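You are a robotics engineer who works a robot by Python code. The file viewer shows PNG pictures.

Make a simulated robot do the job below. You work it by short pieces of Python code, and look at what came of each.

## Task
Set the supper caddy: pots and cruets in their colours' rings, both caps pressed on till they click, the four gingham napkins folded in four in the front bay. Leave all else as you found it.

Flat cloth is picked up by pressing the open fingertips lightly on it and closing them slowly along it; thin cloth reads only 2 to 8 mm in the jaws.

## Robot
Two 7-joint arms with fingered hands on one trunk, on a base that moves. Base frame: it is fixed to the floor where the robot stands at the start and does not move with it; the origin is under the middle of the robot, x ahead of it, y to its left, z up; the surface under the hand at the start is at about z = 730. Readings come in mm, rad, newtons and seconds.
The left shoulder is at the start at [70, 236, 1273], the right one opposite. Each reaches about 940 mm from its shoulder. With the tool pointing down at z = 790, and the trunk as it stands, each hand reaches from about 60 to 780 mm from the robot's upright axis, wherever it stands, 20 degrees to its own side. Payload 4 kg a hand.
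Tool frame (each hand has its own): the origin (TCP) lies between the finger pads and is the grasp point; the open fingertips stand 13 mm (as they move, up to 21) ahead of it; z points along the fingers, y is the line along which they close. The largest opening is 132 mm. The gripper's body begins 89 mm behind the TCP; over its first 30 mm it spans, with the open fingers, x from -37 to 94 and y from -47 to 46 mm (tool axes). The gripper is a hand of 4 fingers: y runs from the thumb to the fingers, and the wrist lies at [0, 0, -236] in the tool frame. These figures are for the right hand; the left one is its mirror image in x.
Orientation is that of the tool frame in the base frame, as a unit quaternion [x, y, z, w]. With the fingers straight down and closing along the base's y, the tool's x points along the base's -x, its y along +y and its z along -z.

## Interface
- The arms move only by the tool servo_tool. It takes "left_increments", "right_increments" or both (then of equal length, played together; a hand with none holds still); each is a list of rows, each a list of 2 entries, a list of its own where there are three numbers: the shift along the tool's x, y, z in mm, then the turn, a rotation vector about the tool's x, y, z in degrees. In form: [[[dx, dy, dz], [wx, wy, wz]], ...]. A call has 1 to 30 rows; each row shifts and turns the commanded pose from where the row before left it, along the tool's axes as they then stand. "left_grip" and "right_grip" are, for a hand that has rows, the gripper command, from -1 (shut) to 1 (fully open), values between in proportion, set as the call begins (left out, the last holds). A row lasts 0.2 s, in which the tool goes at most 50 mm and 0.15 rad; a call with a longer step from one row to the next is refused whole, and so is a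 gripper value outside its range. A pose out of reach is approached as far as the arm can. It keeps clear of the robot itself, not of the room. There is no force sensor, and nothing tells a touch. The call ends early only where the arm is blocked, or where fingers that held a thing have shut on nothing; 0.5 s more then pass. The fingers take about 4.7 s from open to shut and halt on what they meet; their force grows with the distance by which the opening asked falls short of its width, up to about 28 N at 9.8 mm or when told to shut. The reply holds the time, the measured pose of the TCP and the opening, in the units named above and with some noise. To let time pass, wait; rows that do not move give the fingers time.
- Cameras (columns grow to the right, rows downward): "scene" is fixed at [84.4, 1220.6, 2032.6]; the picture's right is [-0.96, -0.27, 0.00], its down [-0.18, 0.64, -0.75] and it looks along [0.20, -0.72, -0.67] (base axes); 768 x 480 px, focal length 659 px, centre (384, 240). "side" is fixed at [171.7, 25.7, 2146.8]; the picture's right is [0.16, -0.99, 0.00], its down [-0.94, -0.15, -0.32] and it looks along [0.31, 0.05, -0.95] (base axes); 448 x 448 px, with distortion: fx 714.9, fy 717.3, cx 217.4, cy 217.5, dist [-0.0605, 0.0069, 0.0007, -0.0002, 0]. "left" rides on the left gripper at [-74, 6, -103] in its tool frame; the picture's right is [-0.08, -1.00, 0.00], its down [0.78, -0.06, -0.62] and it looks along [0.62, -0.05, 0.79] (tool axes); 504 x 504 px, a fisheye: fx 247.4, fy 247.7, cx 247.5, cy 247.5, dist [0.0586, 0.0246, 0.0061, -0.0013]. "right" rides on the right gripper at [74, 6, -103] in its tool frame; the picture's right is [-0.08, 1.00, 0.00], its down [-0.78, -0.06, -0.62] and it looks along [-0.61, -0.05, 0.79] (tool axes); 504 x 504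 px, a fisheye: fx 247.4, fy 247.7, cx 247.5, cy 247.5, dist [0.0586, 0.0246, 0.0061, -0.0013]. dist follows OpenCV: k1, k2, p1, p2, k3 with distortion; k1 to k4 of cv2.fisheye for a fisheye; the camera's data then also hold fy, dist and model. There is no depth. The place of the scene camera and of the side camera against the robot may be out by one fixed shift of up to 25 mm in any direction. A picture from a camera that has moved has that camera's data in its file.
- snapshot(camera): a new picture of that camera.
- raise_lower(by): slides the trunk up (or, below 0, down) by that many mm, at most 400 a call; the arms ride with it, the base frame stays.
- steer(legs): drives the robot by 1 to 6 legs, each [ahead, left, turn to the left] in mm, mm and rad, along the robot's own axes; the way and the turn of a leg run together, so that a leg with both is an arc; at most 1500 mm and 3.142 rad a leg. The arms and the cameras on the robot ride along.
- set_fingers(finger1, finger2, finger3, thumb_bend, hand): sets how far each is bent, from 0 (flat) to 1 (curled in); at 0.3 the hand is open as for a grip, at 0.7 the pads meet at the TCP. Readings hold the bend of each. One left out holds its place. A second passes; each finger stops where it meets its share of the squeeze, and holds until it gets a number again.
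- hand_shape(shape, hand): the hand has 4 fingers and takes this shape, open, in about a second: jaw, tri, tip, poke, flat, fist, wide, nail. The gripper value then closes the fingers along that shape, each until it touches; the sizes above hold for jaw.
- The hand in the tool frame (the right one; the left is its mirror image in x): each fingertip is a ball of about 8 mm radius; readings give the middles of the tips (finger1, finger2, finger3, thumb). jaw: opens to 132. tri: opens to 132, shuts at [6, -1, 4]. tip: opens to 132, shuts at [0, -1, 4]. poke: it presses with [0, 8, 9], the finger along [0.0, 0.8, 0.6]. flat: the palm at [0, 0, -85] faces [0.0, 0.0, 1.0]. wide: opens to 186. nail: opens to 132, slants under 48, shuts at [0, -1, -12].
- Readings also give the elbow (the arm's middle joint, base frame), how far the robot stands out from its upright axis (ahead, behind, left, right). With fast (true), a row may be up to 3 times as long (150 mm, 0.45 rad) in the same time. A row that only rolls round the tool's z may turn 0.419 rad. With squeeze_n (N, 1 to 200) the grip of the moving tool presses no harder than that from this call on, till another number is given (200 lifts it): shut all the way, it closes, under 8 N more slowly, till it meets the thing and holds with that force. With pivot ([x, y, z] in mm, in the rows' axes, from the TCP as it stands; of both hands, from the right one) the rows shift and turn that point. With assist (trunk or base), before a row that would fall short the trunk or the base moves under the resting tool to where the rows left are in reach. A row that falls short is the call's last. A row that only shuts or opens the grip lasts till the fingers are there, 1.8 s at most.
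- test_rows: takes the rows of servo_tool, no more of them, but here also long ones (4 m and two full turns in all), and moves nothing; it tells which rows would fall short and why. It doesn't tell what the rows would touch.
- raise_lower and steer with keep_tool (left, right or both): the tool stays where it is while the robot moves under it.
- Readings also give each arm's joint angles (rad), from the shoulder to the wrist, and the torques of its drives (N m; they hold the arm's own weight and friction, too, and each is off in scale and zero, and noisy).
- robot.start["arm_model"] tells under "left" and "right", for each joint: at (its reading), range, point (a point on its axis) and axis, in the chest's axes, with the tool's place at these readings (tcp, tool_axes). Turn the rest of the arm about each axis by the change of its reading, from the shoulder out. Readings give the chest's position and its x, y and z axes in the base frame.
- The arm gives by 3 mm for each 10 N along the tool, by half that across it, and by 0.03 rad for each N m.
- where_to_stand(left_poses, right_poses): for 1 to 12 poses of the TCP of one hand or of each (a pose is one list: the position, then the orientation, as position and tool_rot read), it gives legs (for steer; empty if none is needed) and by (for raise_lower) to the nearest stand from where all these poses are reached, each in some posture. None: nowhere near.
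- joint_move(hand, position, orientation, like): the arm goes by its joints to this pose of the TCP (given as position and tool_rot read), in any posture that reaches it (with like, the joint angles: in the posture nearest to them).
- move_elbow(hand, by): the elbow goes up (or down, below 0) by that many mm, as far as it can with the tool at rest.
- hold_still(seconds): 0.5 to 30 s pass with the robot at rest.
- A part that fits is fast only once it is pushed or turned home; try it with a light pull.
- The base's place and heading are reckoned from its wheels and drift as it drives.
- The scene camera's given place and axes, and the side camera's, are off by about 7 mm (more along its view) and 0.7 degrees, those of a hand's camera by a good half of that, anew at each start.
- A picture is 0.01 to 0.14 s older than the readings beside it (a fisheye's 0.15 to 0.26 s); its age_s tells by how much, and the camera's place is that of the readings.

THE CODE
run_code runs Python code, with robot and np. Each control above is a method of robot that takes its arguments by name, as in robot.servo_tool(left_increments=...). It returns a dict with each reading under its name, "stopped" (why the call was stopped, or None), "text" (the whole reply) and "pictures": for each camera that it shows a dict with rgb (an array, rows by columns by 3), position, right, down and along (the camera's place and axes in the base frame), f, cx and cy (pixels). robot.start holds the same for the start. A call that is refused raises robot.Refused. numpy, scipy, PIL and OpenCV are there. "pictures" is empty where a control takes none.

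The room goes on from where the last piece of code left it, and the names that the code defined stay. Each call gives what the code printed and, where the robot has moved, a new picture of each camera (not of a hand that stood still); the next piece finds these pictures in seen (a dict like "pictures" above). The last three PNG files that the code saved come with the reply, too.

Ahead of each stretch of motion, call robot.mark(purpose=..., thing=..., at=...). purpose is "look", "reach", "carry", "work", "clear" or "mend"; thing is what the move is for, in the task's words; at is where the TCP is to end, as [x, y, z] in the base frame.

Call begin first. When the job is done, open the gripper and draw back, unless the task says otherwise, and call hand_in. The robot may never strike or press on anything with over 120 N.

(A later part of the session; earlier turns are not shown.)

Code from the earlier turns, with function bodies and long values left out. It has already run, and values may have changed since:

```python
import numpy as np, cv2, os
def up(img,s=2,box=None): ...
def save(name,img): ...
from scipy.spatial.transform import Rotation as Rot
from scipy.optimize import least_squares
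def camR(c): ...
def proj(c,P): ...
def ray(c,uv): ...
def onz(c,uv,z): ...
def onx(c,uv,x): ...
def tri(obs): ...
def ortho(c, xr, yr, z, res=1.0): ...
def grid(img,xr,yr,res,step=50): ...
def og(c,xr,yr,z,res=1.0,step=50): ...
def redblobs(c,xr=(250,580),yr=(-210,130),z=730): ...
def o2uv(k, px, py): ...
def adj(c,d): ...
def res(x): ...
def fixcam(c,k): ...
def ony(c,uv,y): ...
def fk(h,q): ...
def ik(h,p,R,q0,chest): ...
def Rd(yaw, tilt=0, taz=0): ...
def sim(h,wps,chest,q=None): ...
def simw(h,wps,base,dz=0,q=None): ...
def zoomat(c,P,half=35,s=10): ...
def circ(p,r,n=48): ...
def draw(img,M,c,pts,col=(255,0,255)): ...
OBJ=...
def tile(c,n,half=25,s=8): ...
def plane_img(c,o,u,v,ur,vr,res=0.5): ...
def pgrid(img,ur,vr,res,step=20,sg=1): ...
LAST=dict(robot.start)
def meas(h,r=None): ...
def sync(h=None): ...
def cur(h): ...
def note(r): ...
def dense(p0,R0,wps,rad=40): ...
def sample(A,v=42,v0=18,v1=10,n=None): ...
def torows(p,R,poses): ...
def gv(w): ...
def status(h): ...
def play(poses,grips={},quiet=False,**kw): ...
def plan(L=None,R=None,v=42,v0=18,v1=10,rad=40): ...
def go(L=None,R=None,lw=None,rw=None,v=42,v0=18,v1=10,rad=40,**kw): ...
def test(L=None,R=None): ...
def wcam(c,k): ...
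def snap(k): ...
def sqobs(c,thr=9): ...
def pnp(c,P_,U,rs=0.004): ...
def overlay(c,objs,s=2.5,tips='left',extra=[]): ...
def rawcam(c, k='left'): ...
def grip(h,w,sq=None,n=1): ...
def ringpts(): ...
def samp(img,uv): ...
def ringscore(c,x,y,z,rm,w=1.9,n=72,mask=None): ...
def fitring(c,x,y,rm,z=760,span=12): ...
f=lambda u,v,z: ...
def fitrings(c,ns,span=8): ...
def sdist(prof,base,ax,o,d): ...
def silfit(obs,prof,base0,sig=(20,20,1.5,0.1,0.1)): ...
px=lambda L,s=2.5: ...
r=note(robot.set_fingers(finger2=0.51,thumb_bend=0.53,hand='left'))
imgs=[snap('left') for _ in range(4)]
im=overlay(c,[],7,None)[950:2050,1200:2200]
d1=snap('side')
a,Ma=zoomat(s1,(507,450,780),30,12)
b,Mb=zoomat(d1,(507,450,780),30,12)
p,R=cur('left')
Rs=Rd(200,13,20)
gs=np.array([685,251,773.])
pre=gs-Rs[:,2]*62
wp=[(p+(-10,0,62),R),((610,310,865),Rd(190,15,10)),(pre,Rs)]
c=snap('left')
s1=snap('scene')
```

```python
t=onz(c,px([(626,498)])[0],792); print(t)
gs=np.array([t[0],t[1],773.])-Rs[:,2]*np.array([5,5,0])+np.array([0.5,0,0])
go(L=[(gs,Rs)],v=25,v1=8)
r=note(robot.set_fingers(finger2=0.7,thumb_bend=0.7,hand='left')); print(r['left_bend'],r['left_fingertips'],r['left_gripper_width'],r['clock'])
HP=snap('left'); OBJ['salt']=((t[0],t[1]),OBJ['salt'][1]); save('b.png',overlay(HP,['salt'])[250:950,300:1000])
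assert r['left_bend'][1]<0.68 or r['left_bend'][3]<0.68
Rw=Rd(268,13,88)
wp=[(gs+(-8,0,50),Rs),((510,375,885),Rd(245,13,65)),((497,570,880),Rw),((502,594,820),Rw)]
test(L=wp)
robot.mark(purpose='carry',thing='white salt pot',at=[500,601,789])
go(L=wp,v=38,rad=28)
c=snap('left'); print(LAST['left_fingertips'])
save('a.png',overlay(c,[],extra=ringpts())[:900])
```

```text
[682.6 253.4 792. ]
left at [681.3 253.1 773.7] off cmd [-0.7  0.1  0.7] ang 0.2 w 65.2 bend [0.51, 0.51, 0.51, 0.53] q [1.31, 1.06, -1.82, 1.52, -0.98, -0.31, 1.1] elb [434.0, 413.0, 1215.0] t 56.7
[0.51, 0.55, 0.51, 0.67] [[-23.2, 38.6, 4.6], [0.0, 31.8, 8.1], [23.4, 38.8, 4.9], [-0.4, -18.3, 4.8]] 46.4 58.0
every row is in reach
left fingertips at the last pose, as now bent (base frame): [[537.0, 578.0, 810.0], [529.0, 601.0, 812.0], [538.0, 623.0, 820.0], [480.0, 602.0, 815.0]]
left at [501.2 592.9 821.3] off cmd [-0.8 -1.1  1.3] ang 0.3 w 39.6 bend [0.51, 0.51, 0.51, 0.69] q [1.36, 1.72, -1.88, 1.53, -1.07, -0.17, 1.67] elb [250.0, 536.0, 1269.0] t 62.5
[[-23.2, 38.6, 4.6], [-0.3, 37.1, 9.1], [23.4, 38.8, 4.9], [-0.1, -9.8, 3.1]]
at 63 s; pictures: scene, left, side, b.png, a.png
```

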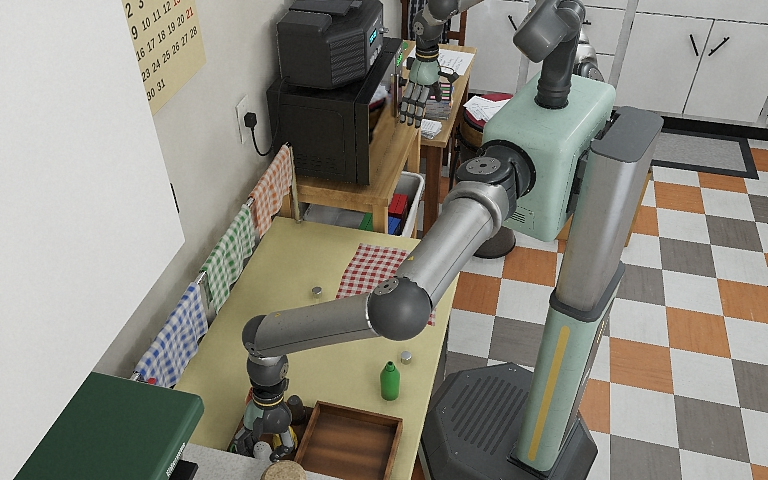

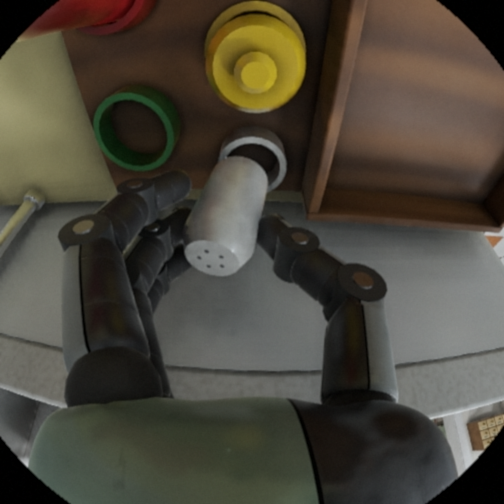

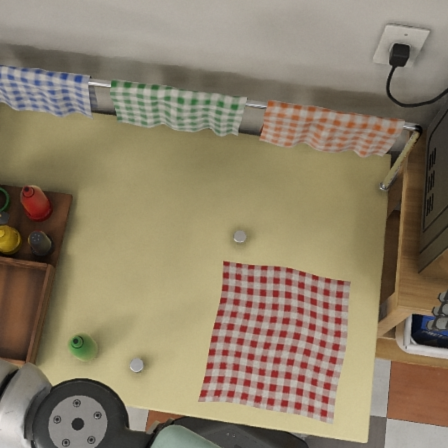

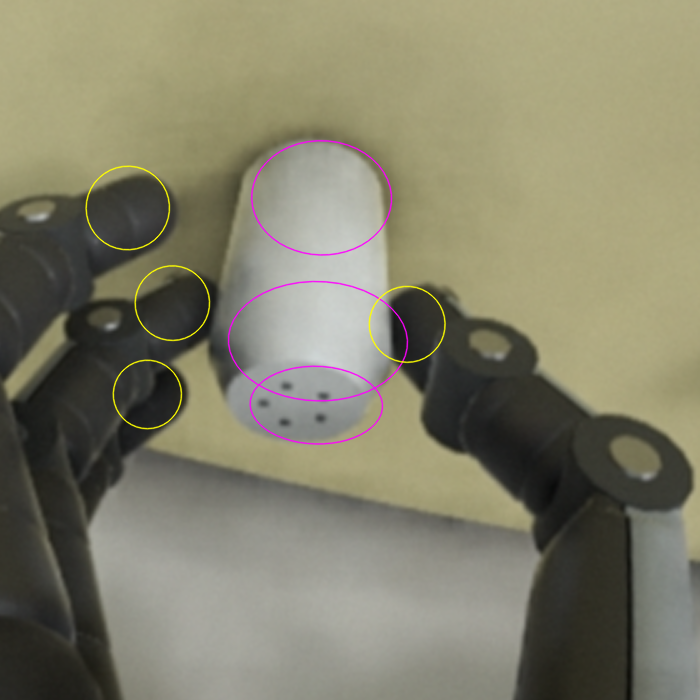

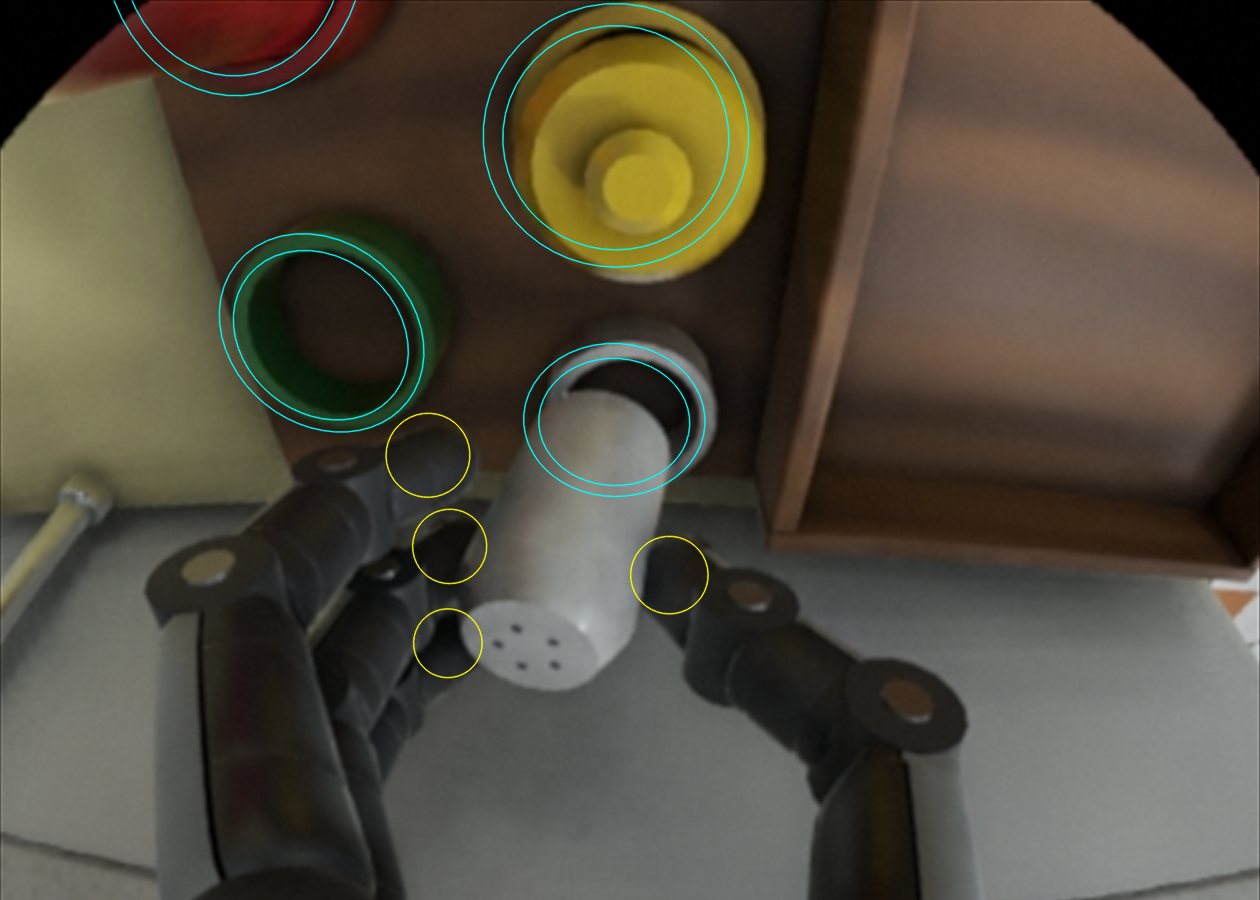

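```python
c=snap('left')
im=overlay(c,[],7,None)[850:2000,1200:2100]; save('a.png',(255*np.clip(im/190.,0,1)**0.8).astype(np.uint8))
im=ortho(c,(460,620),(530,640),762,0.13); save('b.png',grid((255*np.clip(im/190.,0,1)**0.7).astype(np.uint8),(460,620),(530,640),0.13,10))
PS=[(0,16.5),(1.5,18),(50,18),(65,12.7)]
silfit([(HP,px([(318+300,138+250),(240+300,190+250),(212+300,320+250),(385+300,200+250),(391+300,340+250),(298+300,441+250)]))],PS,np.array([682.6,252,727.]),(20,20,1.5,.01,.01))
b,t=silfit([(c,px([(608,392),(527,445),(478,550),(668,470),(640,610),(545,689),(465,650),(612,660)]))],PS,np.array([508,593,775.]),(20,20,2.5,.2,.2))
```

```text
base [681.8 250.4 727.5] tilt deg [ 0.3 -0.7] res [-0.  -0.   0.1  0.6 -0.3  0. ]
base [506.5 593.1 774.1] tilt deg [10.4  5.6] res [ 0.  -0.5 -0.1 -0.4  0.1 -0.9  1.   0.2]
at 63 s; pictures: a.png, b.png
```

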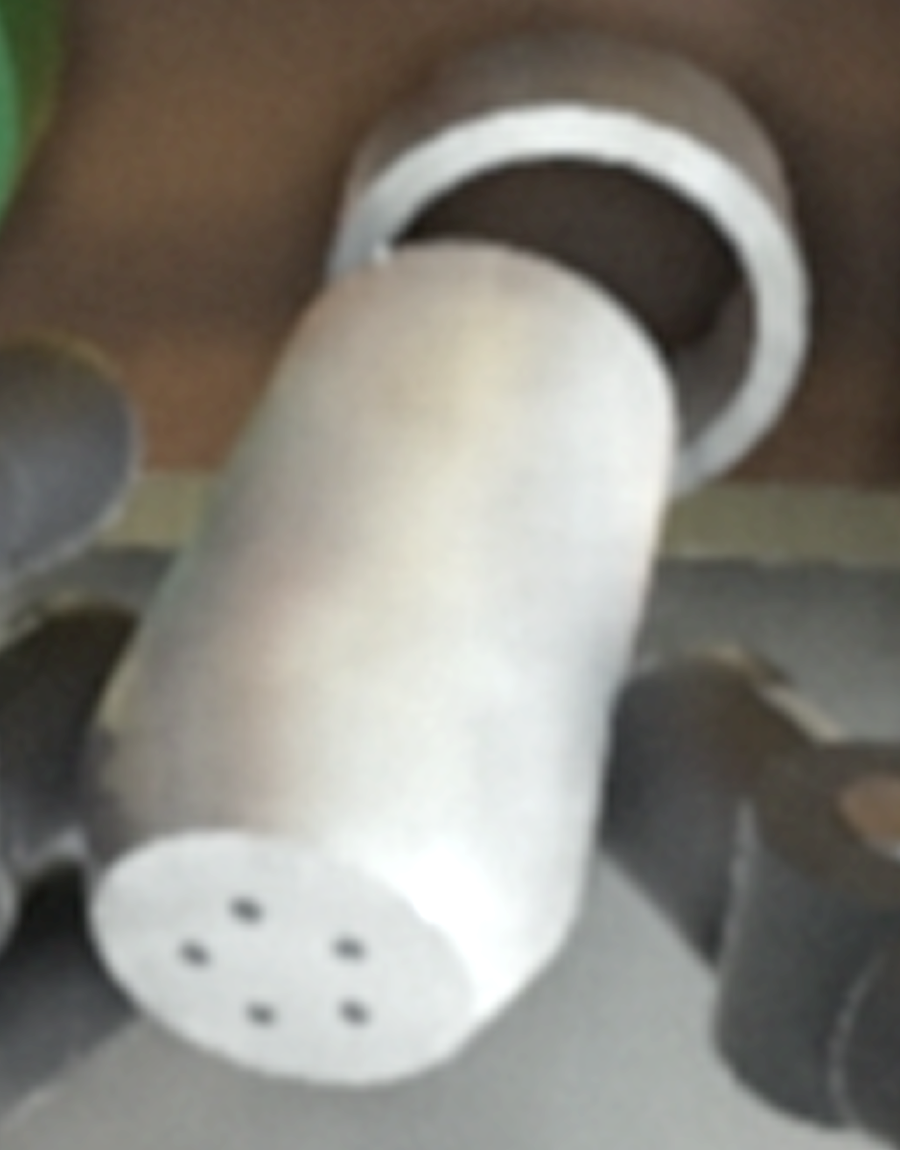

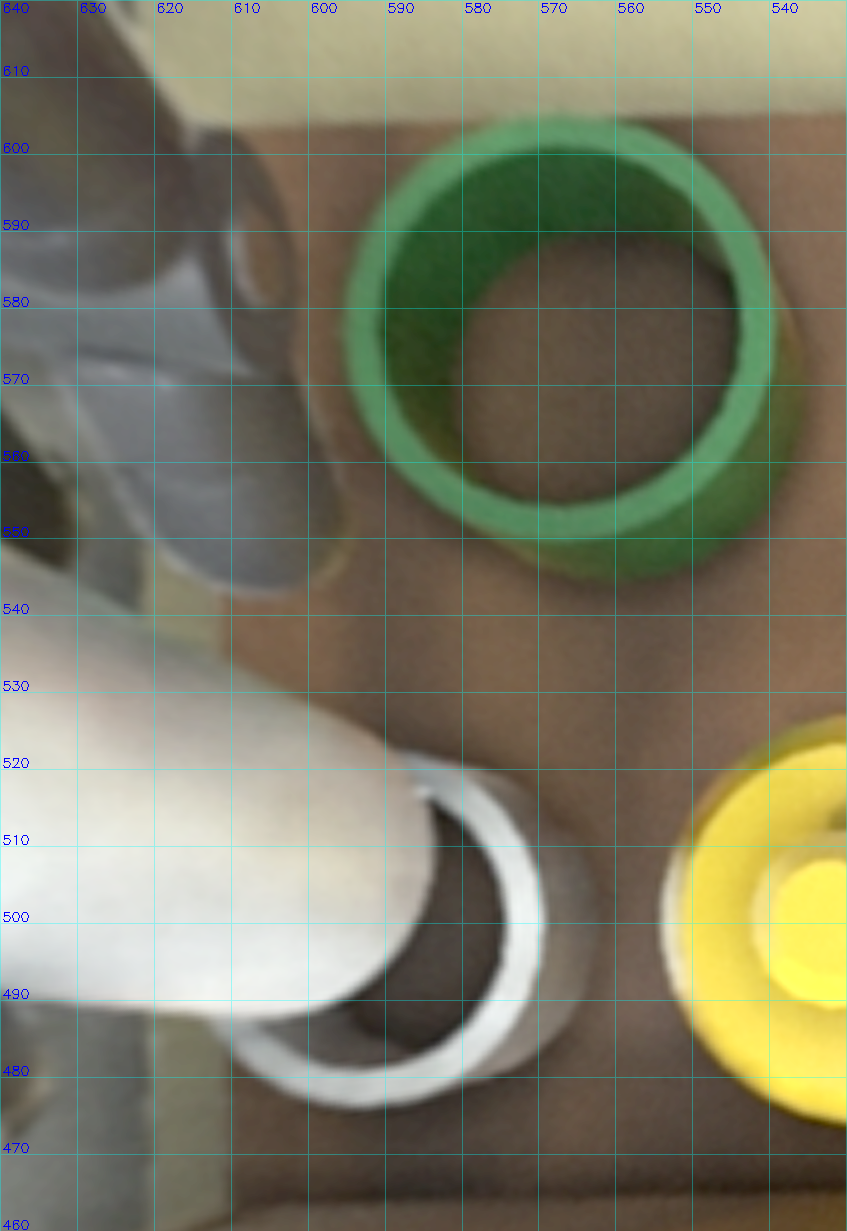

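```python
def fit2(c,sil,circs,prof,base0,sig=(20,20,2.5,.3,.3)):
    R_=[(c['position'],ray(c,uv)) for uv in sil]
    def f(v):
        ax=np.array([v[3],v[4],1.]); ax/=np.linalg.norm(ax); b=base0+v[:3]
        r=[sdist(prof,b,ax,o,d)/0.3 for o,d in R_]
        for h,rr,uvs in circs:
            for uv in uvs:
                d=ray(c,uv); o=c['position']; ce=b+ax*h; q=o+d*((ce-o)@ax)/(d@ax); r.append((np.linalg.norm(q-ce)-rr)/0.4)
        return np.concatenate([r,v/np.array(sig)])
    s=least_squares(f,np.zeros(5),x_scale=[1,1,1,.02,.02],loss='soft_l1')
    ax=np.array([s.x[3],s.x[4],1.]); ax/=np.linalg.norm(ax)
    print('base',base0+s.x[:3],'tilt',np.degrees(np.arctan(s.x[3:])),'cost %.1f'%s.cost,'res',s.fun[:-5]*0.3)
    return base0+s.x[:3],ax
q7=lambda L:px([(a+1200,b+850) for a,b in L],7)
sil=q7([(445,240),(340,285),(560,272),(650,345),(678,420),(270,385),(190,540),(110,680),(655,560),(610,750),(585,880)])
top=q7([(90,910),(220,830),(470,990),(350,1086),(180,1040),(350,868)])
for r0,rb,rt,H in [(17.5,16,12.5,65),(17,15.5,12.3,64),(17,17,12.3,64),(18,16.5,13,66),(17.5,15,12.5,65)]:
    b,ax=fit2(c,sil,[(H,rt,top)],[(0,rb),(2,r0),(H*0.78,r0),(H,rt)],np.array([506,593,775.]))
```

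```text
base [506.6 591.8 777.5] tilt [ 9.9 -1.6] cost 3.2 res [ 0.3 -0.1 -0.4 -0.1  0.   0.2 -0.2  0.2  0.1 -0.   0.3  0.   0.1  0.1 -0.1  0.  -0.2]
base [506.5 589.8 780. ] tilt [ 9.8 -1.7] cost 5.0 res [ 0.2 -0.  -0.5 -0.1  0.1  0.3 -0.1  0.2  0.2  0.   0.4 -0.   0.  -0.  -0.2 -0.1 -0.3]
base [506.7 590.7 779.7] tilt [ 9.7 -2.2] cost 6.8 res [-0.  -0.  -0.6 -0.2  0.1  0.4  0.1  0.4  0.4  0.2  0.5  0.   0.   0.  -0.3 -0.1 -0.4]
base [506.7 594.  774.6] tilt [10.  -1.2] cost 2.7 res [ 0.4 -0.1 -0.3 -0.  -0.   0.1 -0.2  0.1  0.1 -0.1  0.3 -0.1  0.1 -0.  -0.2  0.  -0.2]
base [506.6 591.8 777.5] tilt [ 9.9 -1.6] cost 3.0 res [ 0.3 -0.1 -0.3 -0.   0.   0.2 -0.2  0.1  0.1 -0.   0.3  0.   0.1  0.1 -0.1  0.  -0.2]
at 63 s; pictures: none, as the robot has not moved
```

```python
def about(p,R,piv,rv,shift):
    Q=Rot.from_rotvec(rv).as_matrix(); return piv+Q@(p-piv)+np.array(shift),Q@R
p,R=cur('left'); b=np.array([506.7,593.5,775.]); ax=np.array([np.tan(np.radians(10)),np.tan(np.radians(-1.3)),1]); ax/=np.linalg.norm(ax)
rv=np.cross(ax,[0,0,1.])
go(L=[about(p,R,b,rv,(-7.1,0.5,-9))],v=20,v0=14,v1=8)
c=snap('left'); print(LAST['left_fingertips'])
im=overlay(c,[],7,None)[850:2000,1200:2100]; save('a.png',(255*np.clip(im/190.,0,1)**0.8).astype(np.uint8))
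im=ortho(c,(460,540),(550,640),760,0.1); save('b.png',grid((255*np.clip(im/190.,0,1)**0.7).astype(np.uint8),(460,540),(550,640),0.1,10))
```

```text
left at [486.6 594.8 809.9] off cmd [-0.6 -0.7  0.4] ang 0.2 w 39.6 bend [0.51, 0.51, 0.51, 0.69] q [1.39, 1.88, -1.99, 1.67, -0.81, -0.22, 1.63] elb [195.0, 545.0, 1274.0] t 63.7
[[-23.2, 38.6, 4.6], [-0.3, 37.1, 9.1], [23.4, 38.8, 4.9], [-0.1, -9.8, 3.1]]
at 64 s; pictures: scene, left, side, a.png, b.png
```

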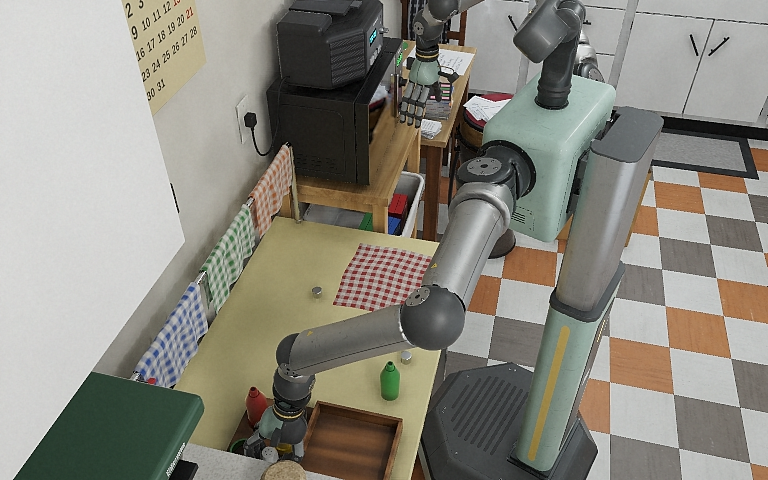

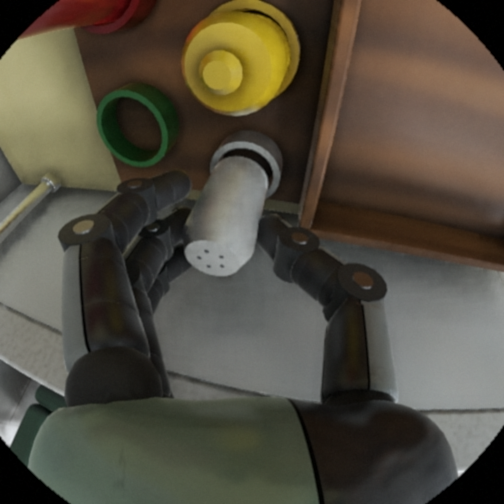

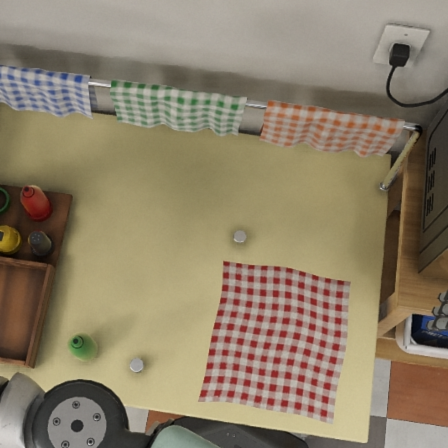

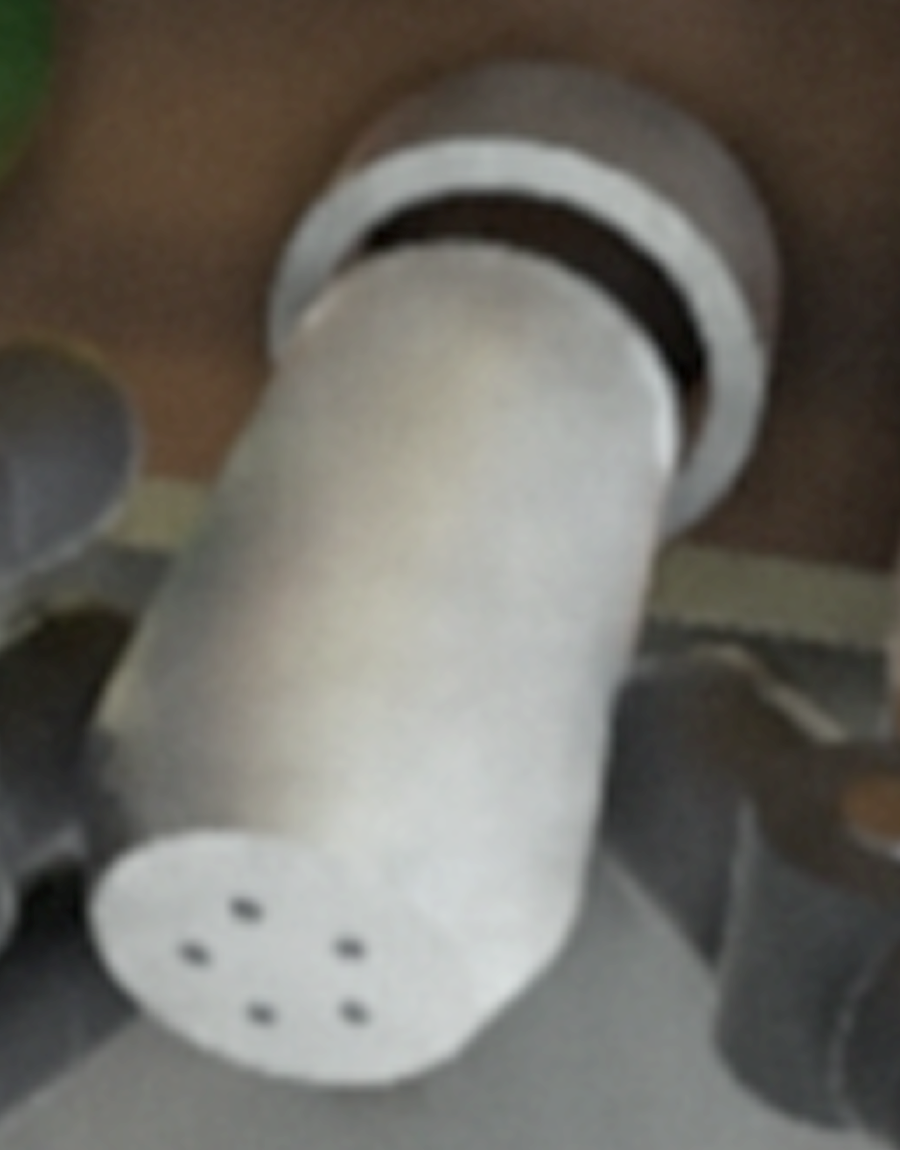

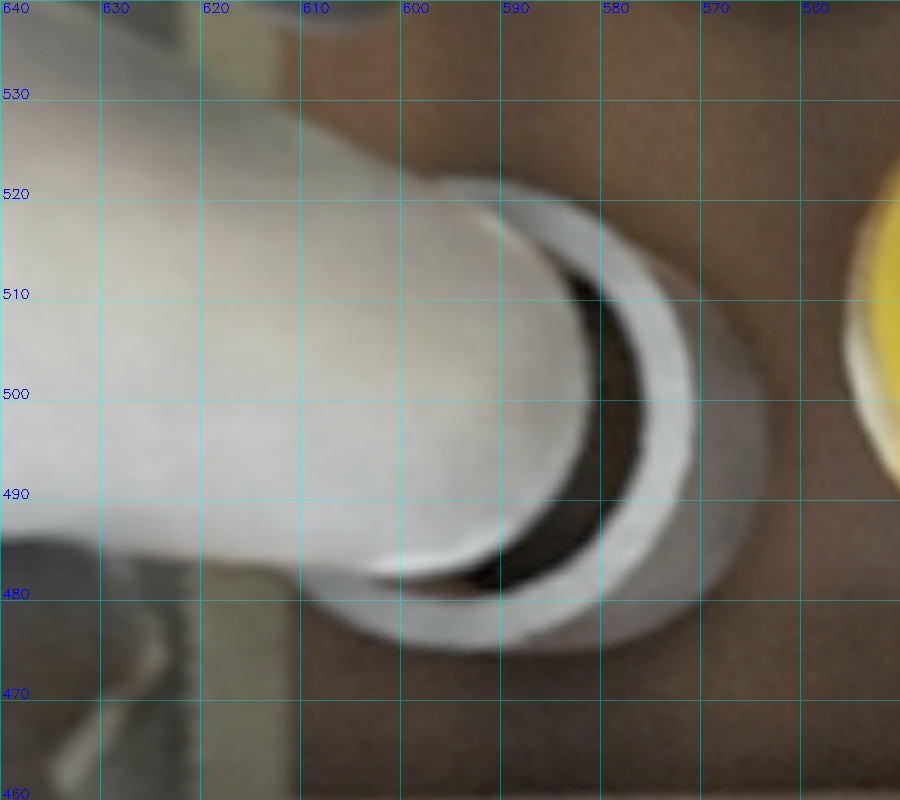

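```python
p,R=cur('left')
go(L=[(p+(-1.1,-0.6,-4),R),(p+(-1.1,-0.6,-21),R)],v=5,v0=4,v1=4,rad=1)
c=snap('left'); print(LAST['left_fingertips'])
im=overlay(c,[],5,None)[500:1500,750:1650]; save('a.png',(255*np.clip(im/190.,0,1)**0.8).astype(np.uint8))
```

```text
left at [485.6 594.7 789.3] off cmd [-0.5 -0.2  0.8] ang 0.2 w 39.6 bend [0.51, 0.51, 0.51, 0.69] q [1.37, 1.84, -2.06, 1.64, -0.73, -0.21, 1.65] elb [207.0, 544.0, 1272.0] t 65.0
[[-23.2, 38.6, 4.6], [-0.3, 37.1, 9.1], [23.4, 38.8, 4.9], [-0.1, -9.8, 3.1]]
at 65 s; pictures: scene, left, side, a.png
```

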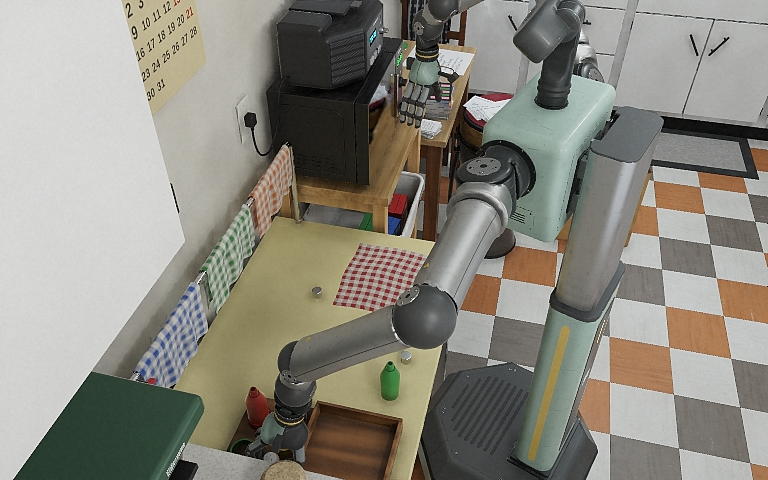

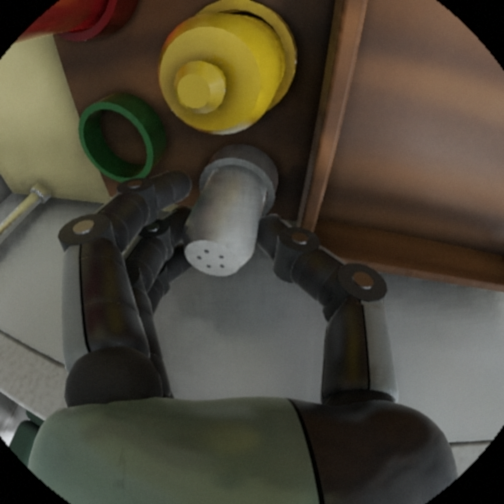

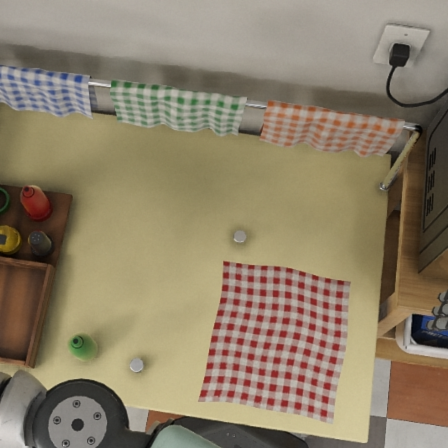

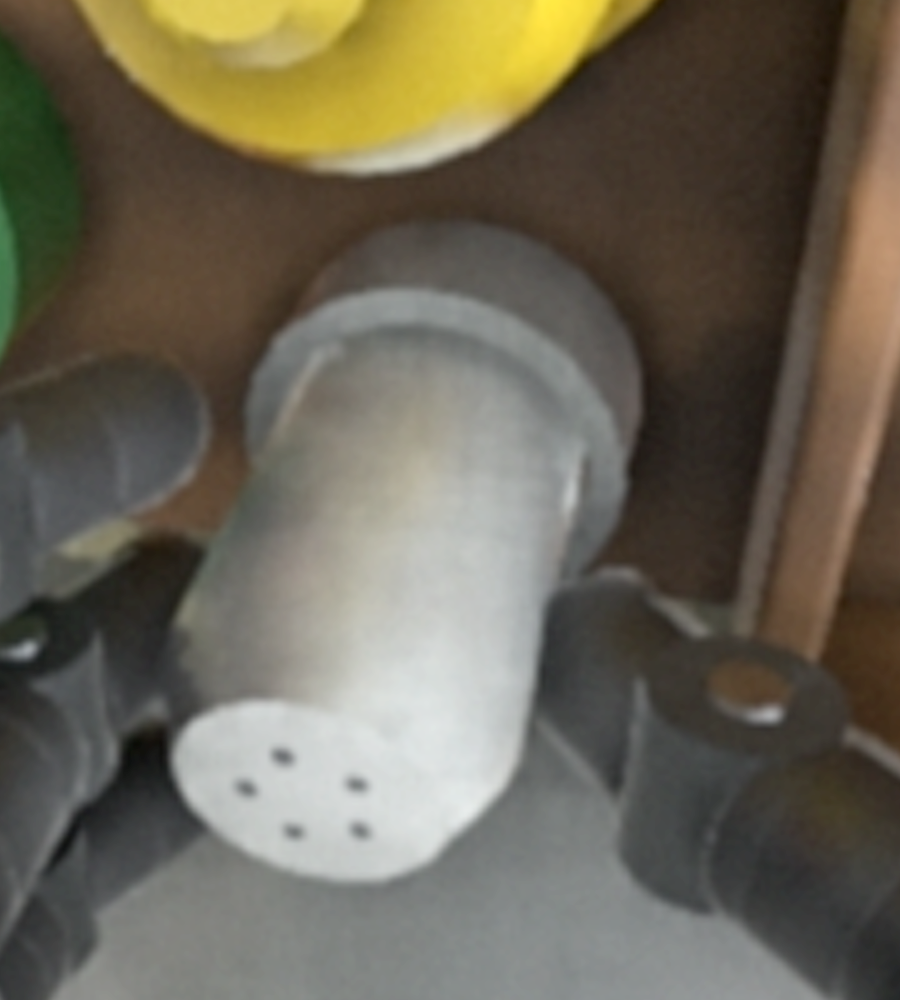

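```python
robot.mark(purpose='clear',thing='white salt pot',at=[480,595,870])
r=note(robot.set_fingers(finger2=0.46,thumb_bend=0.65,hand='left')); print(r['left_bend'],r['left_fingertips'])
p,R=cur('left')
Rg=Rd(255)
ps=plan(L=[(p+(0,0,45),R),((470,545,900),Rd(265,6,80)),((335,350,895),Rg),((322,323,880),Rg),((322,323,838),Rg)],rad=25)['left']
k=next(i for i,(pp,_) in enumerate(ps) if pp[2]>835)+1
robot.mark(purpose='reach',thing='green cruet',at=[320,329,789])
play({'left':ps[:k]},quiet=True); play({'left':ps[k:]},{'left':gv(72)})
c=snap('left'); s1=snap('scene')
save('a.png',overlay(c,['green','capB'])[:900])
```

```text
[0.51, 0.46, 0.51, 0.66] [[-23.2, 38.6, 4.6], [-0.4, 48.0, 6.2], [23.4, 38.8, 4.9], [0.3, -17.5, 3.9]]
SHORT
clock: 70.7
left_position: [335.3, 360.1, 893.3]
left_tool_rot: [0.793, 0.61, -0.001, -0.001]
left_gripper_width: 72.0
left_shape: jaw
left_bend: [0.48, 0.48, 0.48, 0.48]
left_fingertips: [[-23.0, 44.2, 4.6], [0.2, 43.5, 6.0], [22.9, 44.0, 4.6], [0.5, -44.7, 4.1]]
left_joint angles: [1.691, 2.1, -1.943, 2.513, -1.461, -0.251, 2.039]
left_joint torques: [-1.71, -3.22, 5.77, 0.68, 0.11, 0.16, 0.16]
left_elbow: [124.3, 542.9, 1243.9]
left hand out of reach, approached as far as the arm can: row 8 (row 8: joint 4, 5 at its end (1 is at the shoulder); short by 34.0 mm and 0.0 rad)
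right_position: [397.9, -316.8, 1128.4]
right_tool_rot: [0.163, 0.987, 0.0, -0.002]
right_gripper_width: 132.0
right_
left at [337.8 353.4 894.3] off cmd [15.8 30.4 56.3] ang 0.2 w 72.0 bend [0.48, 0.48, 0.48, 0.48] q [1.69, 2.1, -1.94, 2.51, -1.46, -0.25, 2.04] elb [124.0, 543.0, 1244.0] t 70.7
Traceback (most recent call last):
  File "code37", line 9, in <module>
    play({'left':ps[:k]},quiet=True); play({'left':ps[k:]},{'left':gv(72)})
                                      ~~~~^^^^^^^^^^^^^^^^^^^^^^^^^^^^^^^^^
  File "code10", line 73, in play
    print('SHORT'); print(r['text'][:700]); status(h); sync(h); raise RuntimeError('short')
                                                                ^^^^^^^^^^^^^^^^^^^^^^^^^^^
RuntimeError: short
at 71 s; pictures: scene, left, side
```

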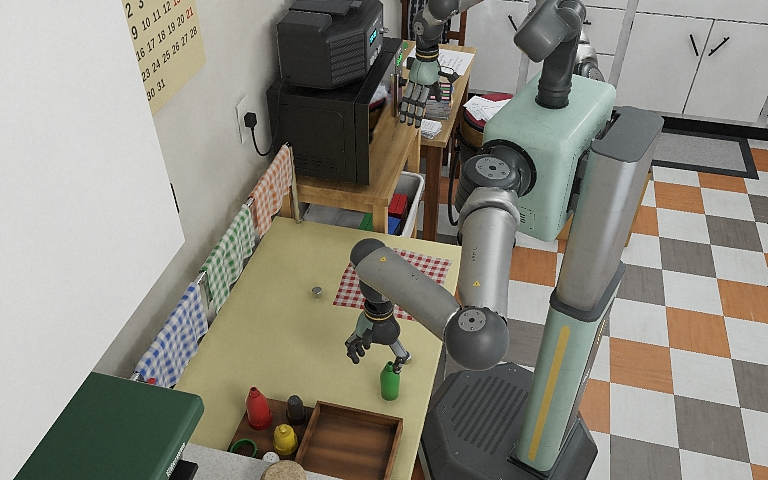

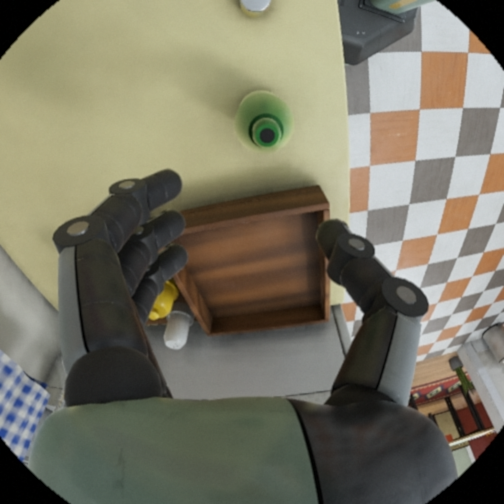

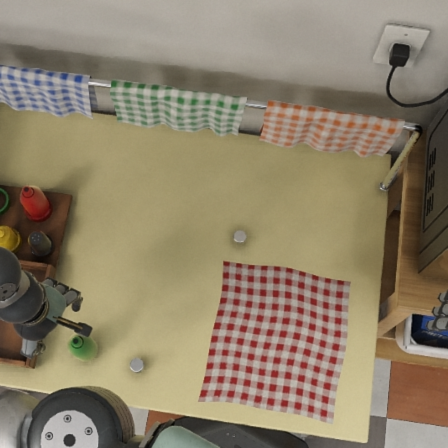

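```python
c=snap('left')
im,M=zoomat(c,(322.7,322.1,841),30,12)
g=c['rgb'].astype(float).sum(2)[124:146,256:278]; w_=np.clip(np.percentile(g,22)-g,0,None); yy,xx=np.mgrid[124:146,256:278]
uv=np.array([(w_*xx).sum(),(w_*yy).sum()])/w_.sum(); t=onz(c,uv,839); print(uv,t)
save('a.png',overlay(c,['green','capB'])[:700])
gg=np.array([t[0],t[1],789.])
test(L=[((326,330,825),Rg),(gg,Rg)])
```

```text
[264.8 135.7] [320.3 320.1 839. ]
every row is in reach
left fingertips at the last pose, as now bent (base frame): [[355.0, 293.0, 782.0], [360.0, 316.0, 781.0], [366.0, 338.0, 782.0], [274.0, 338.0, 783.0]]
at 71 s; pictures: scene, side, a.png
```

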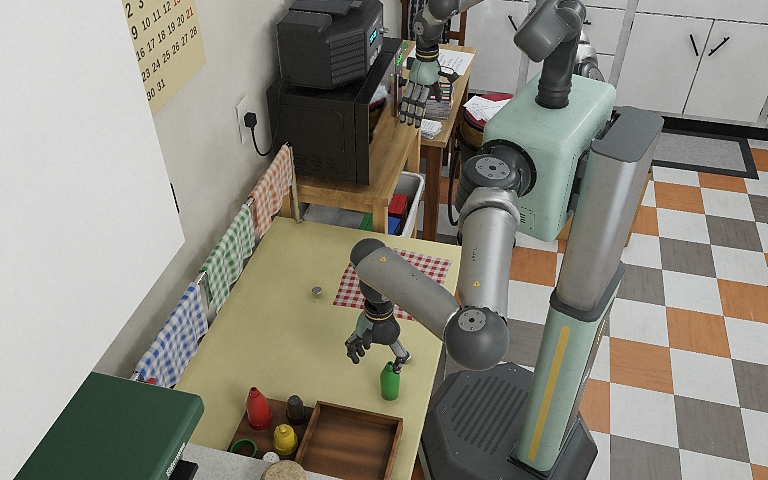

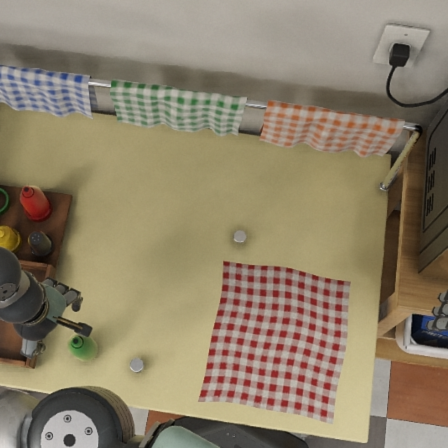

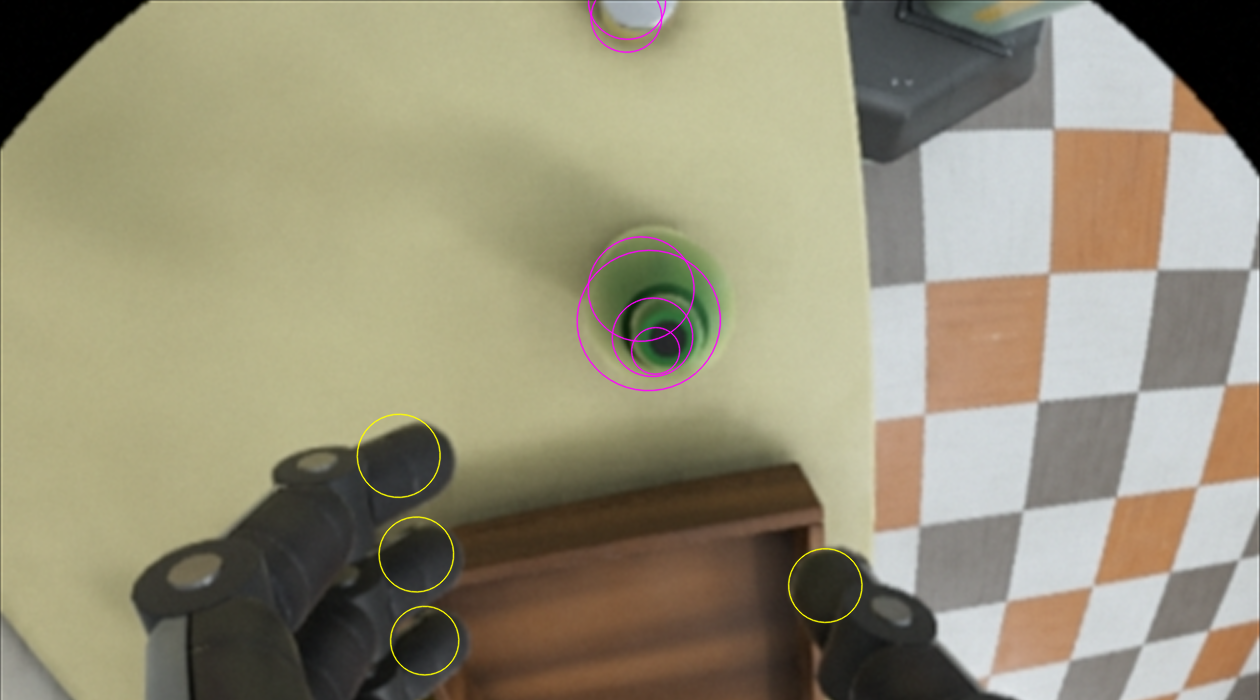

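```python
gg=np.array([320.6,319.8,789.])
go(L=[((326,330,825),Rg),(gg,Rg)],v=30,v1=8)
c0_=snap('left')
grip('left',0,12); print(LAST['left_fingertips'])
HP=snap('left'); OBJ['green']=((320,319.8),[(0,21.5),(75,21.5),(98,11),(112,6)])
save('b.png',np.hstack([overlay(c0_,['green'])[300:950,300:950],overlay(HP,['green'])[300:950,300:950]]))
Rr=Rd(268)
wp=[((326,330,825),Rg),((355,375,882),Rg),((545,558,888),Rr),((578,568,872),Rr),((578,568,833),Rr)]
test(L=wp)
```

```text
left at [320.4 319.3 789.2] off cmd [-0.2 -0.5  0.2] ang 0.2 w 72.0 bend [0.48, 0.48, 0.48, 0.48] q [1.38, 1.8, -2.24, 2.38, -0.87, -0.55, 1.99] elb [217.0, 543.0, 1264.0] t 72.5
left grip -> 34.4 [0.64, 0.58, 0.67, 0.56] None t 75.4
[[-23.0, 16.7, 4.9], [0.2, 27.4, 4.8], [23.1, 14.2, 4.4], [0.0, -31.3, 2.9]]
every row is in reach
left fingertips at the last pose, as now bent (base frame): [[591.0, 552.0, 826.0], [602.0, 574.0, 826.0], [590.0, 598.0, 826.0], [543.0, 576.0, 828.0]]
at 75 s; pictures: scene, left, side, b.png
```

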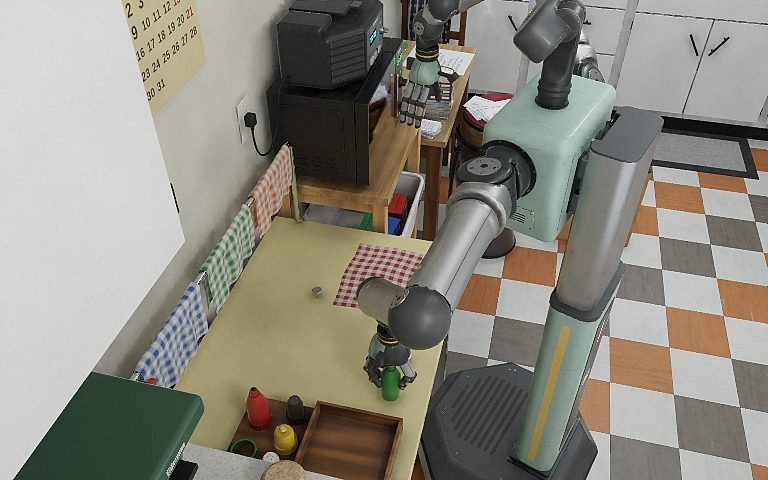

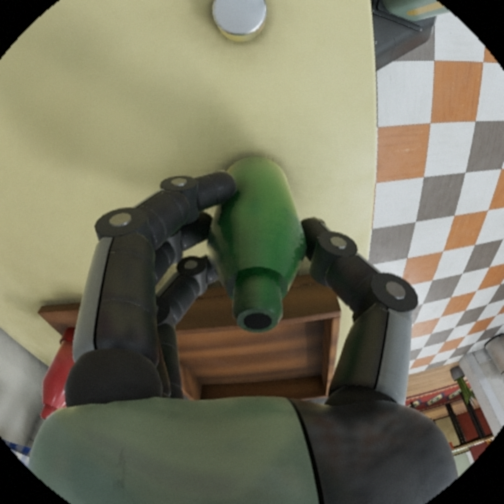

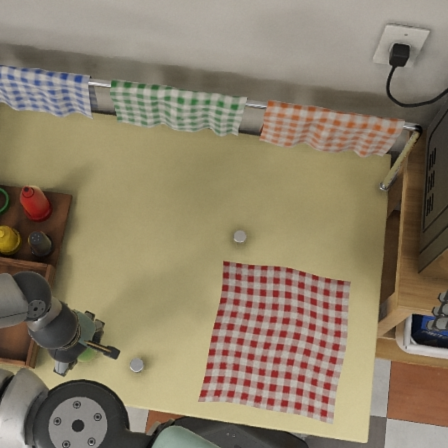

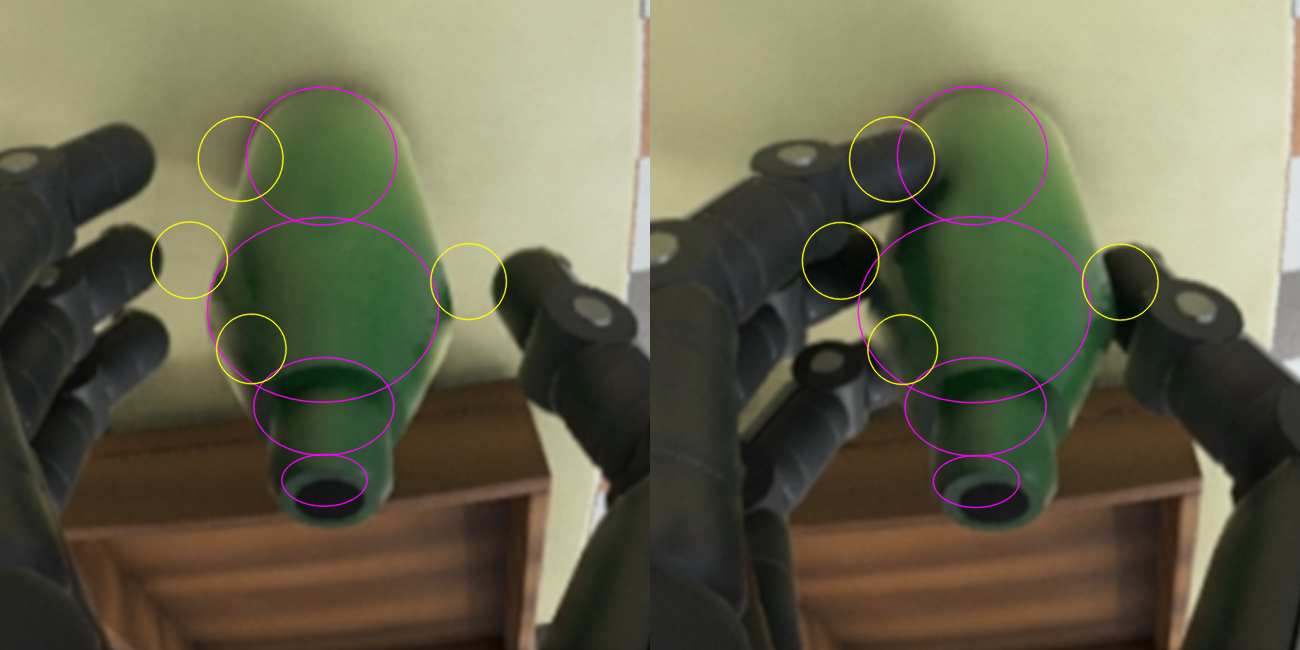

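```python
robot.mark(purpose='carry',thing='green cruet',at=[578,575,805])
wp[-1]=((581,568,832),Rr); wp[-2]=((581,568,872),Rr)
go(L=wp,v=36,rad=25)
c=snap('left'); print(LAST['left_fingertips'])
im=ortho(c,(530,620),(525,625),760,0.1); save('b.png',grid((255*np.clip(im/150.,0,1)**0.7).astype(np.uint8),(530,620),(525,625),0.1,10))
s1=snap('scene'); im,M=zoomat(s1,(583,570,800),45,10); save('a.png',im); print(c['position'])
```

```text
left at [580.5 568.5 830.8] off cmd [-0.5  0.5 -1.2] ang 0.3 w 33.2 bend [0.65, 0.59, 0.67, 0.57] q [1.18, 1.51, -1.61, 1.15, -1.16, 0.15, 1.53] elb [318.0, 510.0, 1251.0] t 78.9
[[-23.0, 16.7, 4.9], [0.2, 27.4, 4.8], [23.1, 14.2, 4.4], [0.0, -31.3, 2.9]]
[584.  498.8 934. ]
at 79 s; pictures: scene, left, side, b.png, a.png
```

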